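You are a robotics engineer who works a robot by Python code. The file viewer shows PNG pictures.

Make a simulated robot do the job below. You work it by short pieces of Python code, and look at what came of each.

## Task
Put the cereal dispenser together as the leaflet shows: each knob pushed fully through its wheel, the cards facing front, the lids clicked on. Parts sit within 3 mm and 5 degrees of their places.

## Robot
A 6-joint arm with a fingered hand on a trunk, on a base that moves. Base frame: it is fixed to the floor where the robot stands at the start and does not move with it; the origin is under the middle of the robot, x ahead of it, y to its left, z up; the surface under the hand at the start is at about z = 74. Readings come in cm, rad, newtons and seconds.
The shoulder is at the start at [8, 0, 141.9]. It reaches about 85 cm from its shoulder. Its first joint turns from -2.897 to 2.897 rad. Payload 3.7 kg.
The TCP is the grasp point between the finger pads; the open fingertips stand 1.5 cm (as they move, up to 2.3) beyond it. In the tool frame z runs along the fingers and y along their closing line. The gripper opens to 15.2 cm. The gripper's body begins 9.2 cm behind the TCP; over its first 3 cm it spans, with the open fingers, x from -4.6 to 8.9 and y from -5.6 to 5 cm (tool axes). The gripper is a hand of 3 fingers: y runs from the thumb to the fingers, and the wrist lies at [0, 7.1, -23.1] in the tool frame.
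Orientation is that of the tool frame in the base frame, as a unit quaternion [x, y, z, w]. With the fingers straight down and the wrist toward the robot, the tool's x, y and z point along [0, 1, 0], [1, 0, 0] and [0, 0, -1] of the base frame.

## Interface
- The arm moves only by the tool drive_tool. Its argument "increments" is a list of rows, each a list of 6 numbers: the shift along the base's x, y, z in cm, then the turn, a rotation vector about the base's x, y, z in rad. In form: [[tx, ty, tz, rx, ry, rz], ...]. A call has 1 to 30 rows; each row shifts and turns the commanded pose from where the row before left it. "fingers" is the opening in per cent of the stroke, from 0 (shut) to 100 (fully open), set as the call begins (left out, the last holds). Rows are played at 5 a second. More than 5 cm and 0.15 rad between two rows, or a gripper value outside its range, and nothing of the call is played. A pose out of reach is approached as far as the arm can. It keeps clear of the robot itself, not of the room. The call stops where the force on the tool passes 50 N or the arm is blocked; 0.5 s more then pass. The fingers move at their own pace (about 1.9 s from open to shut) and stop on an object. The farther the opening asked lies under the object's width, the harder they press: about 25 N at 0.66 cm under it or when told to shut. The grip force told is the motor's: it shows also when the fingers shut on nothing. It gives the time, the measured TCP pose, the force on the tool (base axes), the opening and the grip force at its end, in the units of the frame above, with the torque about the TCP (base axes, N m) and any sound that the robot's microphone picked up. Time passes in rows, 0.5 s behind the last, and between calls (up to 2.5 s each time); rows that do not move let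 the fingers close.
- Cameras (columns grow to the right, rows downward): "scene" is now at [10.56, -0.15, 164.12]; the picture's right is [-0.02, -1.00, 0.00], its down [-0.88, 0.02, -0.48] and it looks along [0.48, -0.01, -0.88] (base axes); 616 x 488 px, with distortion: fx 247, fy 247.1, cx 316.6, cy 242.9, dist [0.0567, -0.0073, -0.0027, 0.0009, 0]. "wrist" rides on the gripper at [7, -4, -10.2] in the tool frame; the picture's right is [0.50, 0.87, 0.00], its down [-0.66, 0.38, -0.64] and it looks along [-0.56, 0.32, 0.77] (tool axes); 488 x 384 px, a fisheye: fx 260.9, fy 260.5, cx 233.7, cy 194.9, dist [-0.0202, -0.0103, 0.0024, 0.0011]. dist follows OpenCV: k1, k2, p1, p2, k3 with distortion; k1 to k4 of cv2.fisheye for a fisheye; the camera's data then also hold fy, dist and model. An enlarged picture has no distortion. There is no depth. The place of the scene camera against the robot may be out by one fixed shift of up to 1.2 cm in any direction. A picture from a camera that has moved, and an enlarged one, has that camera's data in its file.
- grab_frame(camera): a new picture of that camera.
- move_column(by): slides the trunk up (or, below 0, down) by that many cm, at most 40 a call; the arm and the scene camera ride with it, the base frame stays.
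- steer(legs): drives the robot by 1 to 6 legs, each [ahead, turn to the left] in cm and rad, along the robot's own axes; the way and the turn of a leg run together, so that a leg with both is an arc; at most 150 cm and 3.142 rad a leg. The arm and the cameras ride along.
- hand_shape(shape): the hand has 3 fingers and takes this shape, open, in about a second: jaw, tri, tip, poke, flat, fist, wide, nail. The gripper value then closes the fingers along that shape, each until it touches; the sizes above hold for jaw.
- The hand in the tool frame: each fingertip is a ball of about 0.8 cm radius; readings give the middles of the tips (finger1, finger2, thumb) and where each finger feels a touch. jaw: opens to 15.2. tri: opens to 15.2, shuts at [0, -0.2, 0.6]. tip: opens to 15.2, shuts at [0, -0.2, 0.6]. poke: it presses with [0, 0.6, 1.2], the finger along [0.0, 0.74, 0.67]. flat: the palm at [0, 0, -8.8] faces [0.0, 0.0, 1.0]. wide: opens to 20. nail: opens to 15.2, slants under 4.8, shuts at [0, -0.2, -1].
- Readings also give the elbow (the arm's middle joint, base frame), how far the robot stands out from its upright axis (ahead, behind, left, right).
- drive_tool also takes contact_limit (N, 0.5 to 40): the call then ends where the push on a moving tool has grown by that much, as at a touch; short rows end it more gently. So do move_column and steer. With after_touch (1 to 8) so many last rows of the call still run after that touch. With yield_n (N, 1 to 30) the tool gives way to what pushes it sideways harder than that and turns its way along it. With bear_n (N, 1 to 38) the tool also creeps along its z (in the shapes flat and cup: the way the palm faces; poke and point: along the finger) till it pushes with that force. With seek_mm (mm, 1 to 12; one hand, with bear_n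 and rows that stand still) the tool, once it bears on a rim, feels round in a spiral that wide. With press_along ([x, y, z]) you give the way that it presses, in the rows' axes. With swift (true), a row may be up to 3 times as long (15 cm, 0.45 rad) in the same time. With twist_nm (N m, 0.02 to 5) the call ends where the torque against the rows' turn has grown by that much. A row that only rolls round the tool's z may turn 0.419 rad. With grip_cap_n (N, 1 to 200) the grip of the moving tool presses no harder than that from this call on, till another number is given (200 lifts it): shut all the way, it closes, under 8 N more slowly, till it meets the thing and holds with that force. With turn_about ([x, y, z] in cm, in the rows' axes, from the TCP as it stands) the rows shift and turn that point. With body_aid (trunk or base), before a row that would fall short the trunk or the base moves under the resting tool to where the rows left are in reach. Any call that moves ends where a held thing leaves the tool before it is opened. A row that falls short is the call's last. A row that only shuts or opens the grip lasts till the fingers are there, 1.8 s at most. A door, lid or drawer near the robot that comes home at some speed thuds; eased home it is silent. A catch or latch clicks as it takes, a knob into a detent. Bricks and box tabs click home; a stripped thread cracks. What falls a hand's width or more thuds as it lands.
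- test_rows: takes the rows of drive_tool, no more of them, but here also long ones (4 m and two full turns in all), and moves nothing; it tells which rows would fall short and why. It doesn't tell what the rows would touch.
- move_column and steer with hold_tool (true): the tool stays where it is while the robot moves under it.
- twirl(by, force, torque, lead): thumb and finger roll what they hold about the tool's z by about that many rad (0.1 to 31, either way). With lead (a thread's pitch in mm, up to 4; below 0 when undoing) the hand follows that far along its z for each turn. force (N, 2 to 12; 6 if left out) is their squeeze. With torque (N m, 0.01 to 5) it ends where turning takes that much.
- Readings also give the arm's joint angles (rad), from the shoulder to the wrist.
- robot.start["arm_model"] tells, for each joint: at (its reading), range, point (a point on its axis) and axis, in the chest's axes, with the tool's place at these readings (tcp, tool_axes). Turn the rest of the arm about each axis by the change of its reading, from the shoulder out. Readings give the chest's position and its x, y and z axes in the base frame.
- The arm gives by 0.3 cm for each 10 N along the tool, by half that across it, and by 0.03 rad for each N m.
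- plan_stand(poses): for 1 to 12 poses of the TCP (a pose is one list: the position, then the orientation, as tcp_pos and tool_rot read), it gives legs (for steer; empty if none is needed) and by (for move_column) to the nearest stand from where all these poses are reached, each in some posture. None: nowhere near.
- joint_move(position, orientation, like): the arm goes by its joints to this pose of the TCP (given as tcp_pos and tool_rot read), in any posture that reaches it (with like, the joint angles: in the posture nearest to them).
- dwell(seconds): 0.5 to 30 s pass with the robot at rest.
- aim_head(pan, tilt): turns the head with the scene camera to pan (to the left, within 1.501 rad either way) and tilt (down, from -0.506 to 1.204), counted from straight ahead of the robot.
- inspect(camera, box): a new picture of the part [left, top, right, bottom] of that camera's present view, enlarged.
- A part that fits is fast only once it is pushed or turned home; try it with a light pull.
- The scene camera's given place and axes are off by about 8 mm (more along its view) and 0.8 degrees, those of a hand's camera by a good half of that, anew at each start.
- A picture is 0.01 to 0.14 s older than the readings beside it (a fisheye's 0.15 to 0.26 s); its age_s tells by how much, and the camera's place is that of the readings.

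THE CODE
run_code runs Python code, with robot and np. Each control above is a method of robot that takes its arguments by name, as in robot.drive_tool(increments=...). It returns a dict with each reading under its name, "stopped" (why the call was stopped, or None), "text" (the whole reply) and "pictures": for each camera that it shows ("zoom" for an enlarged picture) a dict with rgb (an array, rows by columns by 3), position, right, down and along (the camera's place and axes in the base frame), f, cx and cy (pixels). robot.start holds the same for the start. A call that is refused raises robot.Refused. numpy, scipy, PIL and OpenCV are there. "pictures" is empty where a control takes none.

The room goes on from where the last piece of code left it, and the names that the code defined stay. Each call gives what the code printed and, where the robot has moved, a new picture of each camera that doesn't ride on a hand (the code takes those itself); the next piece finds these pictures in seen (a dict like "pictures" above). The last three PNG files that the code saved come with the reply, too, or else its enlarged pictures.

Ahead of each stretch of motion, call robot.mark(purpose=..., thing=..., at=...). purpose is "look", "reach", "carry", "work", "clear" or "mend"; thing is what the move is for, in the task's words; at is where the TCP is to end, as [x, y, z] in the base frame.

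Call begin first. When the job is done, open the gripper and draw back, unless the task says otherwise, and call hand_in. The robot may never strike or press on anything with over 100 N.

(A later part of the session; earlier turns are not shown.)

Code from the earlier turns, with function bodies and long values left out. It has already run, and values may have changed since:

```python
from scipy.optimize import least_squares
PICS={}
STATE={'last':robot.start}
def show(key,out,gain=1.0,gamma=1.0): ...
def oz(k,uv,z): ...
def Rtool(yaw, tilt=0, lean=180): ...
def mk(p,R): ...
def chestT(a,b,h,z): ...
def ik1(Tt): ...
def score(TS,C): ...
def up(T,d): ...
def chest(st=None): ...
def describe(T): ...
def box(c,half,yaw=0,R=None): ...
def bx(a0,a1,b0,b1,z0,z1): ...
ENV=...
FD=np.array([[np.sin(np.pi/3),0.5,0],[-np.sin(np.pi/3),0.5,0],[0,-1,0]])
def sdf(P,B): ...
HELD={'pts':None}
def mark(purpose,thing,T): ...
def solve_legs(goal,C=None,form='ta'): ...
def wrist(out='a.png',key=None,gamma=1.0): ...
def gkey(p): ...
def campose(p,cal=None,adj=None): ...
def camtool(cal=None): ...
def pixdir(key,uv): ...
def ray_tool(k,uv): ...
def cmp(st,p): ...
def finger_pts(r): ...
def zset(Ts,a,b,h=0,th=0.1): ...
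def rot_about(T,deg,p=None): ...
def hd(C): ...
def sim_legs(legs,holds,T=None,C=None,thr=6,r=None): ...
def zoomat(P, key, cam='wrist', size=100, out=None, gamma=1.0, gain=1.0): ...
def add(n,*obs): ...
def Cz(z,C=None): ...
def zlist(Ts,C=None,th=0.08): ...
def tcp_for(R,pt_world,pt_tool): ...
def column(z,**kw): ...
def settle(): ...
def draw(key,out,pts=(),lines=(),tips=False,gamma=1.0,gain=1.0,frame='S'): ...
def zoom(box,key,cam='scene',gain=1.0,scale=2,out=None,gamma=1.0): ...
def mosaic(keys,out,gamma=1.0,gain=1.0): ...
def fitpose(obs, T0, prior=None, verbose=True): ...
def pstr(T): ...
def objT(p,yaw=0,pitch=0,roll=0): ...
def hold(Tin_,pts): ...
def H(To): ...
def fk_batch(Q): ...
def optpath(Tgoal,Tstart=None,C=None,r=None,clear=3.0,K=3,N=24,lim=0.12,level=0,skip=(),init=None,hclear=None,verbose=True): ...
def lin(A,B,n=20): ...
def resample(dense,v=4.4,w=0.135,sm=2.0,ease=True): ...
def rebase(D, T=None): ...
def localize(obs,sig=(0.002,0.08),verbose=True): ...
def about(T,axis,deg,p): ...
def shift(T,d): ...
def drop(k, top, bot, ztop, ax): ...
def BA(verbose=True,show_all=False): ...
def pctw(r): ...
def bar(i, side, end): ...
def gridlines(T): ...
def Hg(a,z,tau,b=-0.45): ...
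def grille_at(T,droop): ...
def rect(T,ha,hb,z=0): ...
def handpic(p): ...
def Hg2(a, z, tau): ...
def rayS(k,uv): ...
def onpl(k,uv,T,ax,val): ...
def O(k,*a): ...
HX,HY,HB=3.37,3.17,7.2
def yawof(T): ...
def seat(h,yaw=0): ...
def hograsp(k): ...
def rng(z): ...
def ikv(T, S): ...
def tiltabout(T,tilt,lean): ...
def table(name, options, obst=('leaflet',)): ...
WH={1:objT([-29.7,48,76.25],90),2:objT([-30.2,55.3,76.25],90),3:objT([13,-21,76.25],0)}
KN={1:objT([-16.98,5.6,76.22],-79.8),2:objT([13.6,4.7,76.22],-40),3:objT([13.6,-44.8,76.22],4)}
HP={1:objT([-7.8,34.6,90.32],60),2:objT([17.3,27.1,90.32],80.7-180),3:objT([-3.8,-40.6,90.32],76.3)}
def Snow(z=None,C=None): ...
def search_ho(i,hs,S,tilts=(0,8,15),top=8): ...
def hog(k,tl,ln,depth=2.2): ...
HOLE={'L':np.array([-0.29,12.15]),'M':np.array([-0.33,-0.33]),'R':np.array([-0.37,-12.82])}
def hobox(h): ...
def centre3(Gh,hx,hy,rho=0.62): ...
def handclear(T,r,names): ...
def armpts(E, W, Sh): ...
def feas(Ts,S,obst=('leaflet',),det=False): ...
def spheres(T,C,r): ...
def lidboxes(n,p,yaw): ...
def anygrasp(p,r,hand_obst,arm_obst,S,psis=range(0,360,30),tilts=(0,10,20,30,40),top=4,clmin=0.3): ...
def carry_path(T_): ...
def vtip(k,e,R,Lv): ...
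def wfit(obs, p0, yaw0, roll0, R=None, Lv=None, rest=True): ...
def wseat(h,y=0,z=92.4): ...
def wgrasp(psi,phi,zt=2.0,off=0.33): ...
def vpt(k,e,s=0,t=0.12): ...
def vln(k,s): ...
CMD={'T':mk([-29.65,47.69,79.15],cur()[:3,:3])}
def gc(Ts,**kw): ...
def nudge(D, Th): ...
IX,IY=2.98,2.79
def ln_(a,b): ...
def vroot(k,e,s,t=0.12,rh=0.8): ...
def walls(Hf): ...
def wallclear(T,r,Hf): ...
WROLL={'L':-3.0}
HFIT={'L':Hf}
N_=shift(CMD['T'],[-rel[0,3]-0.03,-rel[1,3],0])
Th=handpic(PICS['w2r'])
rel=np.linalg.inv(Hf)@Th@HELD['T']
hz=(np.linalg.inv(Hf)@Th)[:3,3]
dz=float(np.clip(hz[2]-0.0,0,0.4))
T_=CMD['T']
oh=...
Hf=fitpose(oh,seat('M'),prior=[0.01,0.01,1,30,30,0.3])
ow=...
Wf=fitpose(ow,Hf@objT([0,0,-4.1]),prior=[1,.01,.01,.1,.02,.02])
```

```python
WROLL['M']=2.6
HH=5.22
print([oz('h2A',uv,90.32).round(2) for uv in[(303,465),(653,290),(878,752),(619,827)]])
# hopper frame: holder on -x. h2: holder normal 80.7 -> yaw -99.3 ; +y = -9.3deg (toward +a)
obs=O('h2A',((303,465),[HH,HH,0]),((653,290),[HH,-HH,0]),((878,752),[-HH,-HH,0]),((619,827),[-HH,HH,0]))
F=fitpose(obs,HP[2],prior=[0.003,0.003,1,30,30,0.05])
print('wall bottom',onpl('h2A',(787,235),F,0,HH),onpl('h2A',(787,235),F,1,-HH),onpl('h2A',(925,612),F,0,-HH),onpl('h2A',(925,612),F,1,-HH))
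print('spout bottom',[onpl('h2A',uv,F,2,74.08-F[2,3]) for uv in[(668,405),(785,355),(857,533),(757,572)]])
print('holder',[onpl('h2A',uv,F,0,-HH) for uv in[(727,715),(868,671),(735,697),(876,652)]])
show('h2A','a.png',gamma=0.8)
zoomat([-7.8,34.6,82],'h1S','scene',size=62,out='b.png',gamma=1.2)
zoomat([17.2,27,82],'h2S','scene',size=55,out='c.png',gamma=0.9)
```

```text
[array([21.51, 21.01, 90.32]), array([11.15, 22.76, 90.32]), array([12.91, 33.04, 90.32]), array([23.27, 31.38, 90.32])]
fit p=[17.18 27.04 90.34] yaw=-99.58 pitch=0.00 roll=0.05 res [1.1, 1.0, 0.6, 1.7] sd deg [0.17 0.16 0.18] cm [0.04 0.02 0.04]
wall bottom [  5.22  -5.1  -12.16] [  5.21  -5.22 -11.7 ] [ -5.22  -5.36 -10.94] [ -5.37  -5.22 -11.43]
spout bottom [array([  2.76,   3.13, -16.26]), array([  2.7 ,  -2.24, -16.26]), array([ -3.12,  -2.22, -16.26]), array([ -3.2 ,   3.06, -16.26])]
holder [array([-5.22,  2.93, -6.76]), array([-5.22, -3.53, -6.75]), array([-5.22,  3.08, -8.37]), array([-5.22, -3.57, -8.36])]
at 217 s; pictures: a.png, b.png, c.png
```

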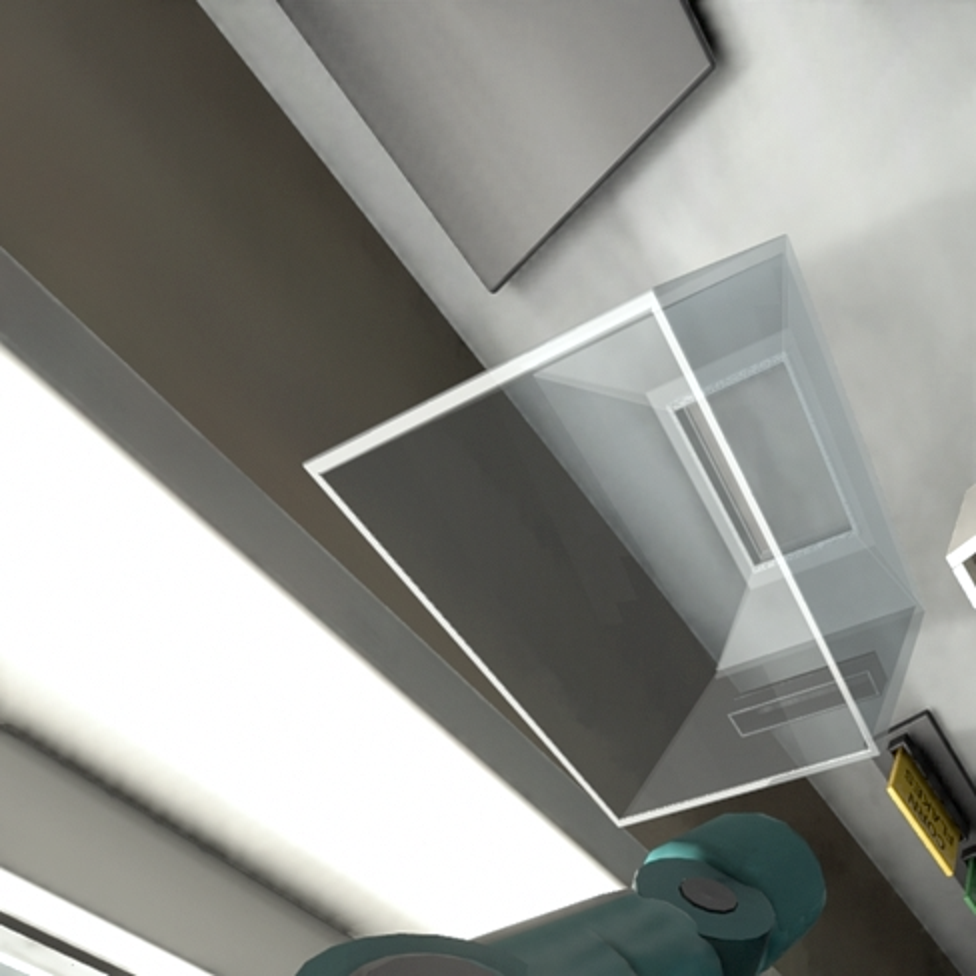

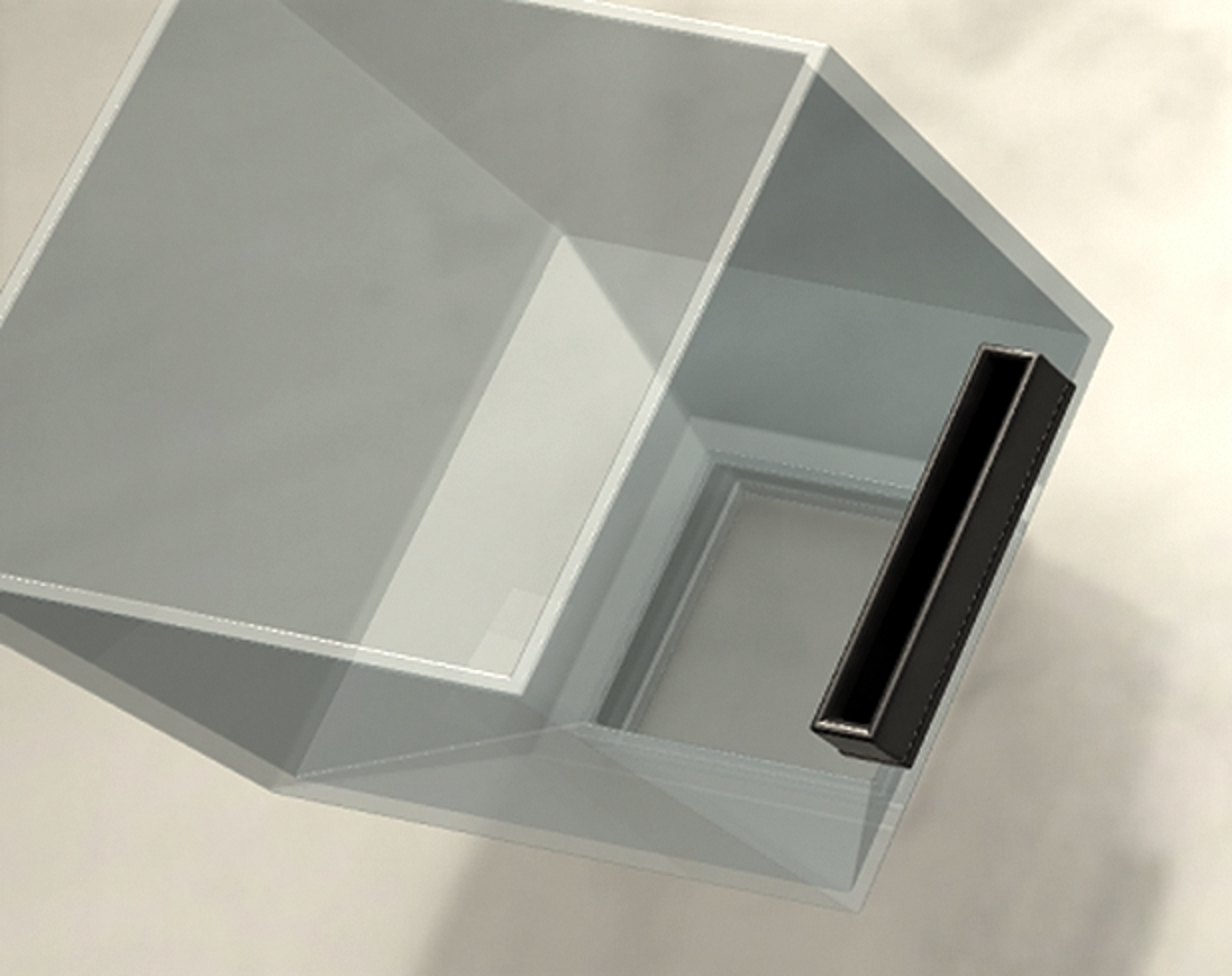

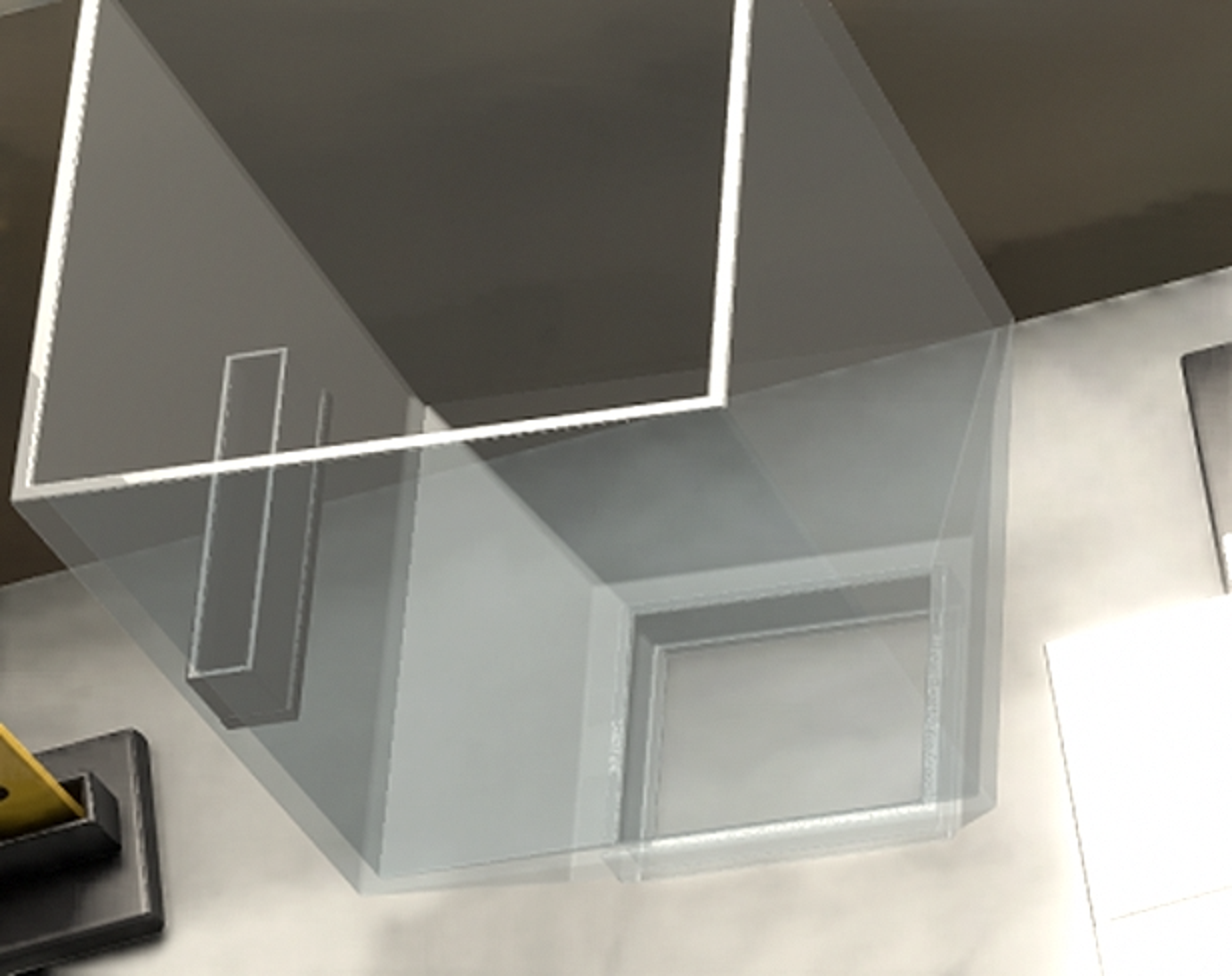

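```python
HP={1:objT([*ENV['h1'][0][:2],90.32],60),2:objT([17.19,27.04,90.32],-99.5),3:objT([-3.8,-40.55,90.32],76.3)}
HTOP=109.35
def hpbox(h): return box([*HOLE[h],HTOP-5.8],[5.25,5.25,5.8],0)
def hpg(k,tl,ln,top=1.3):
    psi=k*30; R=Rtool(psi,tl,ln); G=mk([0,0,0],R)
    def f(x):
        P=np.array([(G@[*(d*x[2]+[0,0,0.6]),1])[:2]+x[:2] for d in FD]); return np.abs(P).max(1)-HH-0.65
    for d in (180,60,-60):
        if (psi+d)%90==0: n=np.radians(psi+d)
    s=least_squares(f,[-0.9*np.cos(n),-0.9*np.sin(n),6.8]); G=shift(G,[s.x[0],s.x[1],0]); P=np.array([(G@[*(d*s.x[2]+[0,0,0.6]),1])[:3] for d in FD])
    G=up(G,-top-P[:,2].max()); P[:,2]+=-top-P[:,2].max()
    ok=np.abs(P[:,:2]).min(1).max()<HH-0.5 and P[:,2].min()>-10.5 and s.cost<1e-4
    S,N=spheres(G,None,s.x[2]); keep=[i for i in range(len(S)) if not(i<27 and i%9==0)]
    cl=min((sdf(S[keep,:3],B)-S[keep,3]).min() for B in [box([x,y,-6],h,0) for x,y,h in[(5.1,0,[.12,HH,6]),(-5.1,0,[.12,HH,6]),(0,5.1,[HH,.12,6]),(0,-5.1,[HH,.12,6])]])
    return G,s.x[2],ok,cl
HPG={}
for k in range(12):
    for tl in (0,10,20,30):
        for ln in (range(0,360,30) if tl else [0]):
            G,rc,ok,cl=hpg(k,tl,ln)
            if ok and cl>-0.35: HPG[k,tl,ln]=(G,rc,cl)
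print(len(HPG),{tl:sum(1 for x in HPG if x[1]==tl) for tl in(0,10,20,30)})
BL=np.arange(-35,46,5); HL_=(-50,-20,10,40); ZL=np.array([104,110,116,122,128,133,138,143,147.5])
SG=np.array([[a,b,h,z] for a in(-58,) for b in BL for h in HL_ for z in ZL],float); nz=len(ZL)
def hcl(T,r,boxes):
    S,_=spheres(T,None,r); return min([(sdf(S[:,:3],B)-S[:,3]).min() for B in boxes]+[9])
PK={};PL={}
for key,(G,rc,cl) in HPG.items():
    for i in (1,2,3):
        A=HP[i]@G; ob=[ENV[n] for n in ('top','HL','HR','sill','wall','leaflet','cards')]
        if hcl(A,rc+0.9,ob)<0.5: continue
        m,q=feas([A],SG,('leaflet','HL','HR')); m=m.reshape(-1,nz); j=m.argmax(1); PK[i,key]=(m.max(1),q[:,6].reshape(-1,nz)[np.arange(len(j)),j],ZL[j])
    for h in 'LMR':
        B=objT([*HOLE[h],HTOP])@G; m,q=feas([B,up(B,2.2)],SG,('leaflet',)); m=m.reshape(-1,nz); j=m.argmax(1)
        nb={s:hcl(B,rc+0.8,[box([HOLE[h][0],HOLE[h][1]+s*12.5,HTOP-5.8],[5.25,5.25,5.8],0)]) for s in(-1,1)}
        PL[h,key]=(m.max(1),q[:,6].reshape(-1,nz)[np.arange(len(j)),j],ZL[j],nb)
St=SG[::nz]
def hopopts(i,h,side,top=4):
    out=[]
    for key in HPG:
        if (i,key) not in PK: continue
        a=PK[i,key]; b=PL[h,key]
        if side and b[3][side]<0.4: continue
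        m=np.minimum(a[0],b[0]); m[np.abs(a[1]-b[1])>3.0]=-9; j=m.argmax()
        if m[j]>0.05: out.append((round(float(m[j])-key[1]*0.002,2),key,St[j,1:3].tolist(),float(a[2][j]),float(b[2][j]),f'b {St[m>0.1,1].min() if (m>0.1).any() else None}..{St[m>0.1,1].max() if (m>0.1).any() else None}'))
    print('h',i,'->',h,'neighbour side',side)
    for o in sorted(out,reverse=True)[:top]: print('    ',o)
for i,h,s in((3,'R',0),(3,'R',1),(3,'M',0),(1,'M',0),(1,'M',-1),(1,'M',1),(1,'L',0),(1,'L',-1),(2,'M',0),(2,'M',-1),(2,'M',1),(2,'L',0),(2,'L',-1),(1,'R',0),(2,'R',0),(2,'R',1)): hopopts(i,h,s,3)
```

```text
204 {0: 12, 10: 144, 20: 36, 30: 12}
h 3 -> R neighbour side 0
     (0.21, (9, 20, 90), [-35.0, -20.0], 147.5, 143.0, 'b -35.0..-20.0')
     (0.17, (9, 30, 90), [-20.0, -50.0], 147.5, 147.5, 'b -35.0..-10.0')
     (0.16, (7, 10, 90), [-20.0, -20.0], 143.0, 147.5, 'b -30.0..-15.0')
h 3 -> R neighbour side 1
     (0.16, (7, 10, 90), [-20.0, -20.0], 143.0, 147.5, 'b -30.0..-15.0')
     (0.14, (7, 10, 60), [-20.0, -20.0], 143.0, 147.5, 'b -30.0..-15.0')
     (0.13, (7, 10, 120), [-25.0, 10.0], 143.0, 147.5, 'b -25.0..-25.0')
h 3 -> M neighbour side 0
     (0.2, (9, 30, 90), [-20.0, 10.0], 143.0, 147.5, 'b -25.0..0.0')
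     (0.18, (9, 20, 90), [-30.0, 10.0], 147.5, 138.0, 'b -30.0..-10.0')
     (0.13, (9, 20, 120), [-35.0, 40.0], 143.0, 143.0, 'b -35.0..-25.0')
h 1 -> M neighbour side 0
     (0.59, (4, 20, 150), [15.0, -20.0], 138.0, 147.5, 'b -25.0..30.0')
     (0.58, (4, 30, 180), [5.0, -20.0], 133.0, 147.5, 'b -30.0..30.0')
     (0.57, (8, 30, 180), [-10.0, 10.0], 128.0, 147.5, 'b -25.0..40.0')
h 1 -> M neighbour side -1
     (0.39, (5, 20, 120), [-10.0, 40.0], 138.0, 147.5, 'b -25.0..45.0')
     (0.33, (5, 30, 90), [-5.0, 40.0], 138.0, 147.5, 'b -20.0..45.0')
     (0.32, (5, 20, 90), [-5.0, 10.0], 138.0, 147.5, 'b -20.0..45.0')
h 1 -> M neighbour side 1
     (0.53, (7, 10, 180), [15.0, -50.0], 138.0, 147.5, 'b -20.0..45.0')
     (0.53, (7, 10, 150), [35.0, -50.0], 147.5, 147.5, 'b -20.0..45.0')
     (0.52, (7, 10, 210), [15.0, -50.0], 138.0, 147.5, 'b -20.0..40.0')
h 1 -> L neighbour side 0
     (0.57, (8, 30, 180), [-10.0, 10.0], 128.0, 147.5, 'b -25.0..40.0')
     (0.54, (8, 20, 150), [-5.0, 10.0], 133.0, 147.5, 'b -20.0..45.0')
     (0.54, (6, 10, 150), [45.0, 10.0], 147.5, 147.5, 'b 20.0..45.0')
h 1 -> L neighbour side -1
     (0.4, (5, 30, 90), [0.0, 40.0], 143.0, 147.5, 'b -15.0..45.0')
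     (0.4, (5, 20, 120), [-5.0, 40.0], 143.0, 147.5, 'b -25.0..15.0')
     (0.34, (5, 20, 90), [5.0, 10.0], 147.5, 147.5, 'b -20.0..45.0')
h 2 -> M neighbour side 0
h 2 -> M neighbour side -1
h 2 -> M neighbour side 1
h 2 -> L neighbour side 0
h 2 -> L neighbour side -1
h 1 -> R neighbour side 0
     (0.67, (4, 20, 150), [0.0, 40.0], 138.0, 147.5, 'b -25.0..30.0')
     (0.66, (4, 30, 180), [-5.0, 40.0], 133.0, 147.5, 'b -30.0..30.0')
     (0.62, (4, 20, 180), [0.0, 40.0], 138.0, 147.5, 'b -25.0..35.0')
h 2 -> R neighbour side 0
h 2 -> R neighbour side 1
at 217 s; pictures: none, as the robot has not moved
```

```python
out=[]
for key in HPG:
    if (2,key) not in PK: continue
    a=PK[2,key]; j=a[0].argmax()
    if a[0][j]<0.03: continue
    row=[]
    for h in 'LM':
        b=PL[h,key]; jj=b[0].argmax(); row.append((h,round(float(b[0][jj]),2),St[jj,1:3].tolist(),round(float(b[1][jj]),1),{s:round(float(v),1) for s,v in b[3].items()}))
    out.append((round(float(a[0][j]),2),key,St[j,1:3].tolist(),float(a[2][j]),round(float(a[1][j]),1),row))
for o in sorted(out,reverse=True)[:30]: print(o)
```

```text
(0.66, (7, 30, 270), [40.0, 10.0], 110.0, -2.0, [('L', 0.5, [15.0, 40.0], 2.4, {-1: -2.5, 1: 3.4}), ('M', 0.5, [0.0, 40.0], 2.5, {-1: -2.5, 1: 3.4})])
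(0.58, (11, 30, 270), [30.0, 10.0], 122.0, 1.9, [('L', 0.03, [-25.0, 10.0], 1.1, {-1: -2.5, 1: 3.4}), ('M', 0.03, [-35.0, 10.0], 1.0, {-1: -2.5, 1: 3.4})])
(0.47, (11, 20, 270), [20.0, 10.0], 116.0, 2.2, [('L', -0.03, [-20.0, 10.0], 1.1, {-1: -1.4, 1: 2.6}), ('M', 0.0, [-30.0, 10.0], 1.0, {-1: -1.4, 1: 2.6})])
(0.35, (11, 20, 240), [25.0, 10.0], 110.0, 2.2, [('L', 0.14, [-20.0, 10.0], 1.0, {-1: -1.4, 1: 2.2}), ('M', 0.11, [-35.0, 10.0], 1.1, {-1: -1.4, 1: 2.2})])
(0.33, (11, 20, 300), [20.0, 10.0], 116.0, 2.2, [('L', -0.15, [-10.0, 10.0], 0.9, {-1: -1.4, 1: 2.2}), ('M', -0.17, [-25.0, 10.0], 1.0, {-1: -1.4, 1: 2.2})])
(0.33, (10, 10, 270), [30.0, 10.0], 116.0, 2.7, [('L', 0.19, [-20.0, 10.0], 1.6, {-1: -0.6, 1: -0.1}), ('M', 0.22, [-30.0, 10.0], 1.6, {-1: -0.6, 1: -0.1})])
(0.32, (10, 20, 330), [30.0, 10.0], 110.0, 2.7, [('L', -0.02, [-5.0, -20.0], 1.5, {-1: -0.7, 1: -0.1}), ('M', -0.01, [-25.0, 10.0], 1.7, {-1: -0.7, 1: -0.1})])
(0.31, (7, 20, 270), [35.0, 10.0], 110.0, -2.0, [('L', 0.49, [25.0, -50.0], 2.5, {-1: -1.4, 1: 2.6}), ('M', 0.48, [15.0, -50.0], 2.5, {-1: -1.4, 1: 2.6})])
(0.3, (10, 10, 300), [30.0, 10.0], 110.0, 2.7, [('L', 0.13, [-20.0, 10.0], 1.7, {-1: -0.6, 1: -0.1}), ('M', 0.15, [-30.0, 10.0], 1.6, {-1: -0.6, 1: -0.1})])
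(0.3, (8, 10, 270), [30.0, 10.0], 110.0, -2.5, [('L', 0.57, [0.0, -50.0], 2.4, {-1: -0.6, 1: -0.1}), ('M', 0.59, [-15.0, -50.0], 2.4, {-1: -0.6, 1: -0.1})])
(0.29, (10, 10, 240), [30.0, 10.0], 110.0, 2.7, [('L', 0.26, [-20.0, -20.0], 1.6, {-1: -0.6, 1: -0.1}), ('M', 0.25, [-30.0, -20.0], 1.6, {-1: -0.6, 1: -0.1})])
(0.29, (9, 10, 300), [10.0, 10.0], 110.0, -2.7, [('L', 0.38, [-15.0, 10.0], 2.0, {-1: 1.5, 1: -0.2}), ('M', 0.37, [-35.0, 10.0], 2.2, {-1: 1.5, 1: -0.2})])
(0.28, (8, 10, 300), [30.0, 10.0], 110.0, -2.5, [('L', 0.53, [-15.0, 40.0], 2.5, {-1: -0.6, 1: -0.1}), ('M', 0.52, [-25.0, 40.0], 2.4, {-1: -0.6, 1: -0.1})])
(0.27, (7, 20, 300), [30.0, 10.0], 110.0, -1.9, [('L', 0.42, [15.0, 40.0], 2.5, {-1: -1.4, 1: 2.2}), ('M', 0.42, [0.0, 40.0], 2.6, {-1: -1.4, 1: 2.2})])
(0.25, (9, 10, 270), [15.0, 10.0], 116.0, -2.8, [('L', 0.43, [-25.0, 10.0], 2.2, {-1: 1.6, 1: -0.2}), ('M', 0.47, [-35.0, 10.0], 2.1, {-1: 1.6, 1: -0.2})])
(0.23, (9, 10, 330), [15.0, 10.0], 116.0, -2.8, [('L', 0.29, [-20.0, 10.0], 2.2, {-1: 1.6, 1: -0.3}), ('M', 0.31, [-25.0, 10.0], 2.0, {-1: 1.6, 1: -0.3})])
(0.22, (10, 10, 330), [25.0, 10.0], 110.0, 2.8, [('L', 0.05, [-10.0, 10.0], 1.5, {-1: -0.5, 1: -0.2}), ('M', 0.06, [-30.0, 10.0], 1.7, {-1: -0.5, 1: -0.2})])
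(0.22, (9, 10, 240), [15.0, 10.0], 116.0, -2.7, [('L', 0.52, [-25.0, 10.0], 2.1, {-1: 1.5, 1: -0.2}), ('M', 0.51, [-30.0, -20.0], 2.0, {-1: 1.5, 1: -0.2})])
(0.21, (8, 10, 240), [30.0, 10.0], 110.0, -2.5, [('L', 0.6, [0.0, -50.0], 2.4, {-1: -0.6, 1: -0.1}), ('M', 0.6, [-15.0, -50.0], 2.4, {-1: -0.6, 1: -0.1})])
(0.16, (8, 10, 330), [25.0, 10.0], 110.0, -2.4, [('L', 0.48, [-10.0, 10.0], 2.5, {-1: -0.5, 1: -0.2}), ('M', 0.49, [-20.0, -20.0], 2.5, {-1: -0.5, 1: -0.2})])
(0.15, (9, 10, 210), [20.0, 10.0], 116.0, -2.8, [('L', 0.51, [-25.0, 40.0], 2.0, {-1: 1.6, 1: -0.3}), ('M', 0.55, [-35.0, 10.0], 2.1, {-1: 1.6, 1: -0.3})])
(0.15, (9, 10, 0), [15.0, 10.0], 110.0, -2.8, [('L', 0.27, [-10.0, 10.0], 2.0, {-1: 1.7, 1: -0.5}), ('M', 0.24, [-30.0, 10.0], 2.2, {-1: 1.7, 1: -0.5})])
(0.15, (8, 20, 210), [35.0, 10.0], 110.0, -2.5, [('L', 0.72, [0.0, -50.0], 2.3, {-1: -0.7, 1: -0.1}), ('M', 0.72, [-10.0, -50.0], 2.2, {-1: -0.7, 1: -0.1})])
(0.14, (10, 30, 0), [15.0, 10.0], 110.0, 2.9, [('L', -0.41, [5.0, 10.0], 1.7, {-1: -0.3, 1: -0.3}), ('M', -0.41, [-10.0, 10.0], 1.7, {-1: -0.3, 1: -0.3})])
(0.13, (10, 10, 210), [30.0, 10.0], 110.0, 2.7, [('L', 0.3, [-25.0, 10.0], 1.7, {-1: -0.5, 1: -0.2}), ('M', 0.32, [-30.0, -20.0], 1.6, {-1: -0.5, 1: -0.2})])
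(0.11, (11, 10, 270), [20.0, 10.0], 110.0, 2.2, [('L', -0.02, [-20.0, 10.0], 1.1, {-1: -0.8, 1: 2.2}), ('M', -0.01, [-25.0, 10.0], 0.9, {-1: -0.8, 1: 2.2})])
(0.11, (10, 20, 0), [15.0, 10.0], 110.0, 2.9, [('L', -0.11, [-5.0, 10.0], 1.6, {-1: -0.3, 1: -0.3}), ('M', -0.12, [-15.0, 10.0], 1.5, {-1: -0.3, 1: -0.3})])
(0.11, (7, 20, 240), [35.0, 10.0], 110.0, -1.9, [('L', 0.57, [30.0, -50.0], 2.4, {-1: -1.4, 1: 2.2}), ('M', 0.59, [15.0, -50.0], 2.4, {-1: -1.4, 1: 2.2})])
(0.08, (11, 10, 300), [20.0, 10.0], 110.0, 2.2, [('L', -0.06, [-10.0, 10.0], 0.9, {-1: -0.7, 1: 2.1}), ('M', -0.07, [-10.0, -20.0], 0.7, {-1: -0.7, 1: 2.1})])
(0.08, (9, 0, 0), [20.0, 10.0], 110.0, -2.9, [('L', 0.37, [-15.0, -20.0], 2.1, {-1: 2.0, 1: -0.4}), ('M', 0.39, [-30.0, 10.0], 2.1, {-1: 2.0, 1: -0.4})])
at 217 s; pictures: none, as the robot has not moved
```

```python
KR=2.1; KH=1.425
def kg(psi,th=0,ro=0,xp=0.75,zp=0.1):
    # knob frame; pair contacts at x=xp on both sides, odd finger on the front face; th: lean to the front, ro: roll about x
    G=mk([xp-1.56,0,zp+0.6],Rtool(psi))
    G=about(G,np.array([0,1.,0]),-th,np.array([xp,0,zp])); return about(G,np.array([1.,0,0]),ro,np.zeros(3))
def kseat(h,d=0,roll=0): return objT([HOLE[h][0]-HX-0.55-KH-d,HOLE[h][1],90.2],-0.2,0,roll)
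AL=(-20,-12,-6,0); BLe=(-82,-86,-92); HLe=(60,75,90,105); ZL=np.arange(104,148,3.0); nz=len(ZL)
SE=np.array([[a,b,h,z] for a in AL for b in BLe for h in HLe for z in ZL],float); Se=SE[::nz]
def pp(A,B,S,oa,ob,seam=3.0):
    ma,qa=feas(A,S,oa); mb,qb=feas(B,S,ob); ma=ma.reshape(-1,nz); mb=mb.reshape(-1,nz); ia=ma.argmax(1); ib=mb.argmax(1); n=np.arange(len(ia))
    m=np.minimum(ma.max(1),mb.max(1)); m[np.abs(qa[:,6].reshape(-1,nz)[n,ia]-qb[:,6].reshape(-1,nz)[n,ib])>seam]=-9
    return m,ZL[ia],ZL[ib]
def best(res,Sx,top=5):
    M_=np.array([v[0] for v in res.values()]); keys=list(res)
    for i in np.argsort(-M_.max(1))[:top]:
        j=M_[i].argmax(); print('   ',keys[i],round(M_[i,j],2),Sx[j,:3].tolist(),res[keys[i]][1][j],res[keys[i]][2][j])
    return M_.max(0)
OE=('leaflet','h3','HR','top','sill')
res={}
for psi in range(30,390,60):
  for phi in (-6,0,6):
    for rl in (0,10):
      Gw=objT([0,0,0],0,0,rl)@wgrasp(psi,phi,2.15); A=WH[3]@wgrasp(psi,phi,2.15)
      cl=min(handclear(up(A,d),1.7,('top','back','l2','l3','l2k','l3k')) for d in (0,2,4,7))
      if rl==0 and phi==0: print(psi,round(cl,2))
      if cl<0.3: continue
      for y in (0,180):
        B=wseat('R',y,92)@objT([0,0,0],0,0,rl*(1 if y==0 else -1))@wgrasp(psi,phi,2.15); res[psi,phi,rl,y]=pp([A,up(A,3)],[B,up(B,5)],SE,OE,OE)
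print('w3'); mw=best(res,Se) if res else None
res={}
for psi in (0,120,240):
  for th in (-10,0,10,20):
    for ro in (-15,0,15):
      Gk=kg(psi,th,ro); A=KN[3]@Gk
      cl=min(handclear(up(A,d),4.0,('h3','l3','l3k','table')) for d in (0,3,7))
      if cl<0.2: continue
      for rr in (-60,0,60):
        if abs(ro+rr)>50: continue
        res[psi,th,ro,rr]=pp([A,up(A,3)],[kseat('R',8,rr)@Gk,kseat('R',0,rr)@Gk],SE,OE,OE)
print('k3'); mk3=best(res,Se,8)
```

```text
30 0.06
90 -0.23
150 0.06
210 -0.23
270 0.06
330 -0.23
w3
    (270, -6, 10, 0) 0.21 [-20.0, -82.0, 75.0] 119.0 137.0
    (270, -6, 0, 0) 0.17 [-20.0, -82.0, 90.0] 116.0 128.0
    (150, -6, 10, 0) -0.02 [0.0, -82.0, 105.0] 116.0 125.0
    (30, -6, 10, 0) -0.04 [0.0, -82.0, 90.0] 116.0 125.0
    (270, -6, 10, 180) -0.34 [0.0, -82.0, 90.0] 137.0 122.0
k3
    (0, 10, 15, 0) 0.38 [-6.0, -82.0, 90.0] 146.0 128.0
    (0, 0, 15, 0) 0.34 [0.0, -82.0, 75.0] 146.0 125.0
    (0, -10, 15, 0) 0.26 [0.0, -82.0, 60.0] 146.0 119.0
    (0, 10, -15, 60) 0.22 [0.0, -82.0, 60.0] 143.0 131.0
    (240, 10, 15, 0) 0.2 [0.0, -82.0, 60.0] 146.0 125.0
    (240, 0, 15, 0) 0.18 [0.0, -86.0, 60.0] 143.0 116.0
    (240, 10, 0, 0) 0.15 [0.0, -82.0, 105.0] 146.0 119.0
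    (0, 0, -15, 60) 0.14 [0.0, -82.0, 60.0] 143.0 134.0
at 217 s; pictures: none, as the robot has not moved
```

```python
ENV['top']=bx(-4.95,7.55,-20.45,19.6,86.3,87.11); ENV['back']=bx(3.0,7.55,-20.45,19.6,74.1,86.3)
def wg2(psi,rl,x0,phi=0): return about(shift(wgrasp(psi,phi,2.15),[x0,0,0]),np.array([1.,0,0]),rl,np.array([0,0,2.15]))
res={}
for psi in (210,270,330):
  for phi in (-4,0):
    for rl in (0,6,12):
     for x0 in (0,0.4):
      Gw=wg2(psi,rl,x0,phi); A=WH[3]@Gw
      cl=min(handclear(up(A,d),1.7,('top','back','l2','l3','l2k','l3k')) for d in (0,2,4,7))
      if cl<0.35: continue
      B=wseat('R',0,92)@Gw; res[psi,phi,rl,x0,round(float(cl),2)]=pp([A,up(A,3)],[B,up(B,5.5)],SE,OE,OE)
print('w3'); mw=best(res,Se,10); resw=res
LD={1:objT([17.2,13.5,75.25],0),2:objT([15.95,-10.0,75.25],-2.5),3:objT([14.08,-32.03,75.25],36.9)}
def lidg(psi,tl=0,ln=180,z=1.7): R=Rtool(psi,tl,ln); return mk(np.array([0,0,z])-0.6*R[:,2],R)
res={}
for psi in range(180,360,15):
  for tl,ln in((0,0),(10,270),(18,270),(12,300)):
    A=LD[2]@lidg(psi,tl,ln); cl=min(handclear(up(A,d),2.8,('top','back','HR')) for d in (0,3,7))
    if cl>0.4: res[psi,tl,ln,round(float(cl),1)]=pp([A,up(A,3)],[A],SE,OE,OE)
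print('l2 pick'); ml=best(res,Se,4)
for j in np.argsort(-np.minimum(np.minimum(mw,mk3),ml))[:12]: print(Se[j,:3],mw[j].round(2),mk3[j].round(2),ml[j].round(2))
```

```text
w3
    (330, -4, 12, 0.4, 0.43) 0.49 [0.0, -82.0, 75.0] 128.0 131.0
    (210, -4, 12, 0.4, 0.43) 0.45 [0.0, -82.0, 75.0] 131.0 131.0
    (210, -4, 6, 0.4, 0.54) 0.4 [0.0, -82.0, 105.0] 128.0 128.0
    (330, -4, 6, 0.4, 0.54) 0.37 [0.0, -82.0, 60.0] 125.0 122.0
    (270, -4, 12, 0, 0.96) 0.28 [-20.0, -82.0, 90.0] 125.0 137.0
    (270, 0, 12, 0.4, 1.05) 0.28 [-20.0, -82.0, 90.0] 125.0 137.0
    (270, 0, 12, 0, 0.8) 0.27 [-20.0, -82.0, 90.0] 125.0 137.0
    (270, -4, 12, 0.4, 1.23) 0.26 [-20.0, -82.0, 90.0] 125.0 137.0
    (210, -4, 0, 0.4, 0.65) 0.26 [-6.0, -82.0, 90.0] 125.0 122.0
    (210, 0, 0, 0.4, 0.36) 0.25 [-6.0, -82.0, 90.0] 125.0 122.0
l2 pick
    (315, 18, 270, 3.2) 0.44 [0.0, -82.0, 60.0] 104.0 104.0
    (300, 18, 270, 3.6) 0.41 [0.0, -82.0, 60.0] 113.0 113.0
    (285, 18, 270, 2.9) 0.38 [0.0, -82.0, 60.0] 116.0 116.0
    (300, 10, 270, 3.7) 0.37 [0.0, -82.0, 60.0] 104.0 104.0
[  0. -82.  90.] 0.47 0.36 0.35
[  0. -82.  75.] 0.49 0.34 0.39
[  0. -82.  60.] 0.48 0.32 0.44
[ -6. -82.  60.] 0.44 0.32 0.29
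[  0. -82. 105.] 0.44 0.35 0.28
[ -6. -82.  75.] 0.41 0.34 0.25
[ -6. -82.  90.] 0.39 0.38 0.23
[  0. -86.  60.] 0.23 0.19 0.34
[ -6. -82. 105.] 0.36 0.35 0.17
[  0. -86.  75.] 0.3 0.16 0.31
[  0. -86.  90.] 0.33 0.15 0.25
[-12. -82.  60.] 0.38 0.32 0.15
at 217 s; pictures: none, as the robot has not moved
```

```python
t1=oz('k2C',(167,309),76.22); t2=oz('k2C',(655,578),76.22); d=(t1-t2)/np.linalg.norm(t1-t2); print(t1,t2,np.degrees(np.arctan2(d[1],d[0])),t1-9.08*d)
KN[2]=objT(t1-9.08*d,np.degrees(np.arctan2(d[1],d[0])))
t1=oz('k1C',(468,197),76.22); t2=oz('k1C',(402,674),76.22); d=(t1-t2)/np.linalg.norm(t1-t2); print(t1,t2,np.degrees(np.arctan2(d[1],d[0])),t1-9.08*d)
KN[1]=objT(t1-9.08*d,np.degrees(np.arctan2(d[1],d[0])))
SF=np.array([[a,b,h,z] for a in (-58,) for b in range(-12,30,3) for h in (-30,-10,10,30) for z in ZL],float); Sf=SF[::nz]
OF=('leaflet','HL','HM','HR','top','h1')
for i in (2,1):
  for h in 'LM':
    res={}
    for psi in (0,120,240):
      for th in (-20,-10,0,10,20):
        for ro in (-15,0,15):
          Gk=kg(psi,th,ro); A=KN[i]@Gk
          cl=min(handclear(up(A,d),3.8,('top','back','l1','l1k','l2','l2k','table','HL','HM','trayF','base','leaflet')) for d in (0,2,4,7,10))
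          if cl<0.2: continue
          for rr in (-60,0,60):
            if abs(ro+rr)>50: continue
            if handclear(kseat(h,0,rr)@Gk,3.8,('top','HL','HM','HR'))<0.1: continue
            res[psi,th,ro,rr,round(float(cl),1)]=pp([A,up(A,3)],[kseat(h,8,rr)@Gk,kseat(h,0,rr)@Gk],SF,OF,OF)
    print('k',i,h,len(res))
    if res:
        m=best(res,Sf,4); print('    by b',{int(b):round(float(m[Sf[:,1]==b].max()),2) for b in np.unique(Sf[:,1])})
```

```text
[20.678 -1.4   76.22 ] [14.641  2.444 76.22 ] -32.49090517604751 [13.019  3.477 76.22 ]
[-15.14   -3.402  76.22 ] [-16.451   3.57   76.22 ] -79.35037996369688 [-16.818   5.522  76.22 ]
k 2 L 0
k 2 M 0
k 1 L 0
k 1 M 0
at 217 s; pictures: none, as the robot has not moved
```

```python
def clr(T,r,names):
    S,N=spheres(T,None,r); o={}
    for n in names:
        d=sdf(S[:,:3],ENV[n])-S[:,3]
        if d.min()<1.5: o[n]=(round(float(d.min()),2),N[d.argmin()],int(d.argmin())%9)
    return o
for psi in (120,240):
  for th in (-20,-10,0,15):
    Gk=kg(psi,th,0)
    print(psi,th,'k2',clr(KN[2]@Gk,3.8,('top','back','l1','l1k','table','HL','HM')),'k1',clr(KN[1]@Gk,3.8,('table','trayF','base','leaflet')),'seat',clr(kseat('M')@Gk,3.8,('top','HL','HM','HR')),clr(kseat('M')@Gk,(3.1,3.1,3.1),('HM',)))
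```

```text
120 -20 k2 {'top': (-0.11, 'cam', 6), 'back': (0.25, 'fing0', 5), 'table': (1.32, 'fing1', 0)} k1 {'table': (1.32, 'fing1', 0), 'trayF': (1.2, 'fing1', 3), 'base': (1.22, 'fing1', 1)} seat {'HM': (-0.19, 'fing1', 1)} {'HM': (-0.27, 'fing1', 1)}
120 -10 k2 {'top': (-0.76, 'cam', 6), 'back': (-0.72, 'fing0', 5), 'table': (1.38, 'fing1', 0), 'HM': (1.19, 'cam', 6)} k1 {'table': (1.38, 'fing1', 0), 'trayF': (1.41, 'fing1', 2), 'base': (1.34, 'fing1', 1)} seat {'HM': (-0.13, 'fing1', 1)} {'HM': (-0.2, 'fing1', 2)}
120 0 k2 {'top': (-1.59, 'cam', 6), 'back': (-1.52, 'fing0', 5), 'table': (1.44, 'fing0', 0), 'HM': (-0.58, 'cam', 6)} k1 {'table': (1.44, 'fing0', 0), 'base': (1.45, 'fing1', 1)} seat {'HM': (-0.05, 'fing1', 1)} {'HM': (-0.07, 'fing1', 2)}
120 15 k2 {'top': (-2.13, 'cam', 6), 'back': (-2.34, 'fing0', 5), 'table': (0.05, 'fing0', 0), 'HL': (0.07, 'wrist', 0), 'HM': (-1.33, 'cam', 6)} k1 {'table': (0.05, 'fing0', 0), 'base': (1.5, 'fing1', 0)} seat {'HM': (0.08, 'fing1', 0)} {'HM': (0.21, 'fing1', 1)}
240 -20 k2 {'back': (0.25, 'fing1', 5), 'table': (1.32, 'fing0', 0)} k1 {'table': (1.32, 'fing0', 0), 'trayF': (1.2, 'fing2', 3), 'base': (1.22, 'fing2', 1)} seat {'HM': (-0.19, 'fing2', 1)} {'HM': (-0.27, 'fing2', 1)}
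240 -10 k2 {'top': (1.36, 'fing1', 7), 'back': (-0.72, 'fing1', 5), 'table': (1.38, 'fing0', 0)} k1 {'table': (1.38, 'fing0', 0), 'trayF': (1.41, 'fing2', 2), 'base': (1.34, 'fing2', 1)} seat {'HM': (-0.13, 'fing2', 1)} {'HM': (-0.2, 'fing2', 2)}
240 0 k2 {'top': (0.15, 'body', 0), 'back': (-1.52, 'fing1', 5), 'table': (1.44, 'fing0', 0), 'HM': (0.76, 'wrist', 0)} k1 {'table': (1.44, 'fing0', 0), 'base': (1.45, 'fing2', 1)} seat {'HM': (-0.05, 'fing2', 1)} {'HM': (-0.07, 'fing2', 2)}
240 15 k2 {'top': (-1.12, 'body', 1), 'back': (-2.34, 'fing1', 5), 'table': (0.05, 'fing1', 0), 'HL': (-0.56, 'wrist', 8), 'HM': (-2.78, 'wrist', 8)} k1 {'table': (0.05, 'fing1', 0), 'base': (1.5, 'fing2', 0)} seat {'HM': (0.08, 'fing2', 0)} {'HM': (0.21, 'fing2', 1)}
at 217 s; pictures: none, as the robot has not moved
```

```python
SF=np.array([[a,b,h,z] for a in (-58,) for b in range(-27,40,4) for h in (-30,0,30,60) for z in ZL],float); Sf=SF[::nz]
def byb(m): print('    by b',{int(b):round(float(m[Sf[:,1]==b].max()),2) for b in np.unique(Sf[:,1])})
for h in 'LM':
    res={}; resp={}
    for psi in (0,120,240):
      for th in (0,8,15):
        for ro in (-15,0,15):
          Gk=kg(psi,th,ro,0.55,0.3); A=KN[1]@Gk
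          cl=min(handclear(up(A,d),3.8,('table','trayF','base','leaflet','top')) for d in (0,2,4,7,10))
          if cl<0.1: continue
          B=[kseat(h,8)@Gk,kseat(h,0)@Gk]
          res[psi,th,ro,round(float(cl),1)]=pp([A,up(A,3)],B,SF,OF,OF); resp[psi,th,ro]=pp(B,B,SF,OF,OF)
    print('k1',h); byb(best(res,Sf,4)); print('insert only'); byb(best(resp,Sf,3))
def kgS(psi,sgn,dyaw=0):
    return mk([0,sgn*0.1,1.0+0.6],Rtool(psi+dyaw))
res={}
for psi in (165,172,177.5,183,190):
  for tl,ln in[(0,0)]+[(t,l) for t in(6,12) for l in range(90,271,45)]:
    R=Rtool(psi,tl,ln); A=mk(KN[2][:3,3]+[0,0,1.0]-0.6*R[:,2],R)
    cl=min(handclear(up(A,d),3.2,('top','back','l1','l1k','table','HL','HM')) for d in (0,2,4,7,10))
    if cl>0.3: res[psi,tl,ln,round(float(cl),1)]=pp([A,up(A,3)],[A],SF,OF,OF)
print('k2 fetch'); byb(best(res,Sf,8))
```

```text
k1 L
    (120, 15, 15, 0.3) 0.49 [-58.0, 29.0, 0.0] 143.0 146.0
    (120, 8, 15, 0.8) 0.49 [-58.0, 29.0, 0.0] 143.0 146.0
    (120, 0, 15, 0.8) 0.45 [-58.0, 29.0, 0.0] 143.0 146.0
    (240, 15, -15, 0.3) 0.37 [-58.0, 37.0, 30.0] 116.0 146.0
    by b {-27: 0.08, -23: 0.13, -19: 0.16, -15: 0.19, -11: 0.23, -7: 0.26, -3: 0.27, 1: 0.3, 5: 0.34, 9: 0.38, 13: 0.43, 17: 0.43, 21: 0.47, 25: 0.46, 29: 0.49, 33: 0.45, 37: 0.42}
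insert only
    (120, 0, -15) 0.74 [-58.0, 29.0, 0.0] 146.0 146.0
    (240, 8, 0) 0.73 [-58.0, -11.0, 60.0] 146.0 146.0
    (120, 0, 0) 0.71 [-58.0, 29.0, -30.0] 146.0 146.0
    by b {-27: 0.5, -23: 0.56, -19: 0.62, -15: 0.66, -11: 0.73, -7: 0.7, -3: 0.7, 1: 0.7, 5: 0.68, 9: 0.64, 13: 0.65, 17: 0.64, 21: 0.71, 25: 0.72, 29: 0.74, 33: 0.73, 37: 0.68}
k1 M
    (120, 0, 15, 0.8) 0.43 [-58.0, 13.0, 30.0] 146.0 146.0
    (120, 8, 15, 0.8) 0.43 [-58.0, 17.0, 0.0] 146.0 146.0
    (120, 15, 15, 0.3) 0.4 [-58.0, 17.0, 0.0] 146.0 146.0
    (120, 15, 0, 0.3) 0.3 [-58.0, 29.0, 0.0] 140.0 146.0
    by b {-27: 0.1, -23: 0.13, -19: 0.16, -15: 0.19, -11: 0.23, -7: 0.26, -3: 0.27, 1: 0.3, 5: 0.34, 9: 0.38, 13: 0.43, 17: 0.43, 21: 0.43, 25: 0.39, 29: 0.35, 33: 0.3, 37: 0.28}
insert only
    (120, 0, -15) 0.74 [-58.0, 17.0, 0.0] 146.0 146.0
    (120, 0, 0) 0.71 [-58.0, 17.0, -30.0] 146.0 146.0
    (240, 8, -15) 0.69 [-58.0, -15.0, 60.0] 146.0 146.0
    by b {-27: 0.55, -23: 0.61, -19: 0.68, -15: 0.69, -11: 0.65, -7: 0.64, -3: 0.64, 1: 0.65, 5: 0.65, 9: 0.72, 13: 0.72, 17: 0.74, 21: 0.73, 25: 0.68, 29: 0.69, 33: 0.59, 37: 0.49}
k2 fetch
    (190, 6, 90, 0.5) 0.13 [-58.0, 9.0, 0.0] 119.0 119.0
    (172, 6, 270, 0.6) 0.11 [-58.0, -7.0, 0.0] 119.0 119.0
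    (172, 6, 90, 0.6) 0.11 [-58.0, 1.0, 0.0] 119.0 119.0
    (183, 0, 0, 0.9) 0.11 [-58.0, 17.0, 0.0] 116.0 116.0
    (172, 0, 0, 0.6) 0.1 [-58.0, -3.0, 0.0] 119.0 119.0
    (190, 0, 0, 0.5) 0.1 [-58.0, 9.0, 0.0] 119.0 119.0
    (190, 6, 270, 0.5) 0.1 [-58.0, 9.0, 0.0] 119.0 119.0
    (177.5, 6, 270, 0.9) 0.1 [-58.0, -7.0, 0.0] 119.0 119.0
    by b {-27: -0.13, -23: -0.05, -19: 0.04, -15: 0.07, -11: 0.09, -7: 0.11, -3: 0.1, 1: 0.11, 5: 0.1, 9: 0.13, 13: 0.12, 17: 0.11, 21: 0.09, 25: 0.06, 29: 0.04, 33: 0.01, 37: -0.12}
at 217 s; pictures: none, as the robot has not moved
```

```python
CE=chestT(-3,-82,82,134.5); Cn=chest()
Gw=wg2(330,7,0.4,-3); A=WH[3]@Gw; Ah=up(A,9)
print(describe(A),min(handclear(up(A,d),1.7,('top','back')) for d in (0,2,4,7)),zlist([A,up(A,3),wseat('R',0,92)@Gw,wseat('R',0,97.5)@Gw],CE))
qa=np.array(STATE['last']['joint angles']); qb=ik1(np.linalg.inv(CE)@Ah)[0]; print(qa,qb.round(2))
out=[]
for rad in (38,42):
  for z in (108,112):
    for rel in (-40,-20,0,20,40,60):
      for tl in (30,40,50,60):
        Tl=mk([rad,0,z-134.5],Rtool(rel,tl,180)); m,q=score(Cn@Tl,Cn)
        if m>0.15: out.append((round(np.abs(q-qa).sum()+np.abs(q-qb).sum(),2),rad,z,rel,tl,round(m,2),q.round(2)))
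for o in sorted(out,key=lambda x:x[0])[:6]: print(o)
```

```text
p=[ 13.   -19.76  79.38] psi=-42.4 tilt=7.6 lean=-79 0.45295215930616806 [(104, 0.13), (106, 0.16), (108, 0.19), (110, 0.2), (112, 0.2), (114, 0.22), (116, 0.23), (118, 0.25), (120, 0.27), (122, 0.3), (124, 0.33), (126, 0.36), (128, 0.32), (130, 0.23), (132, 0.13)]
[-0.265  0.595  0.     1.716 -0.281 -1.674 -2.772] [ 0.28  0.7   0.    1.    0.74 -1.38  1.84]
at 217 s; pictures: none, as the robot has not moved
```

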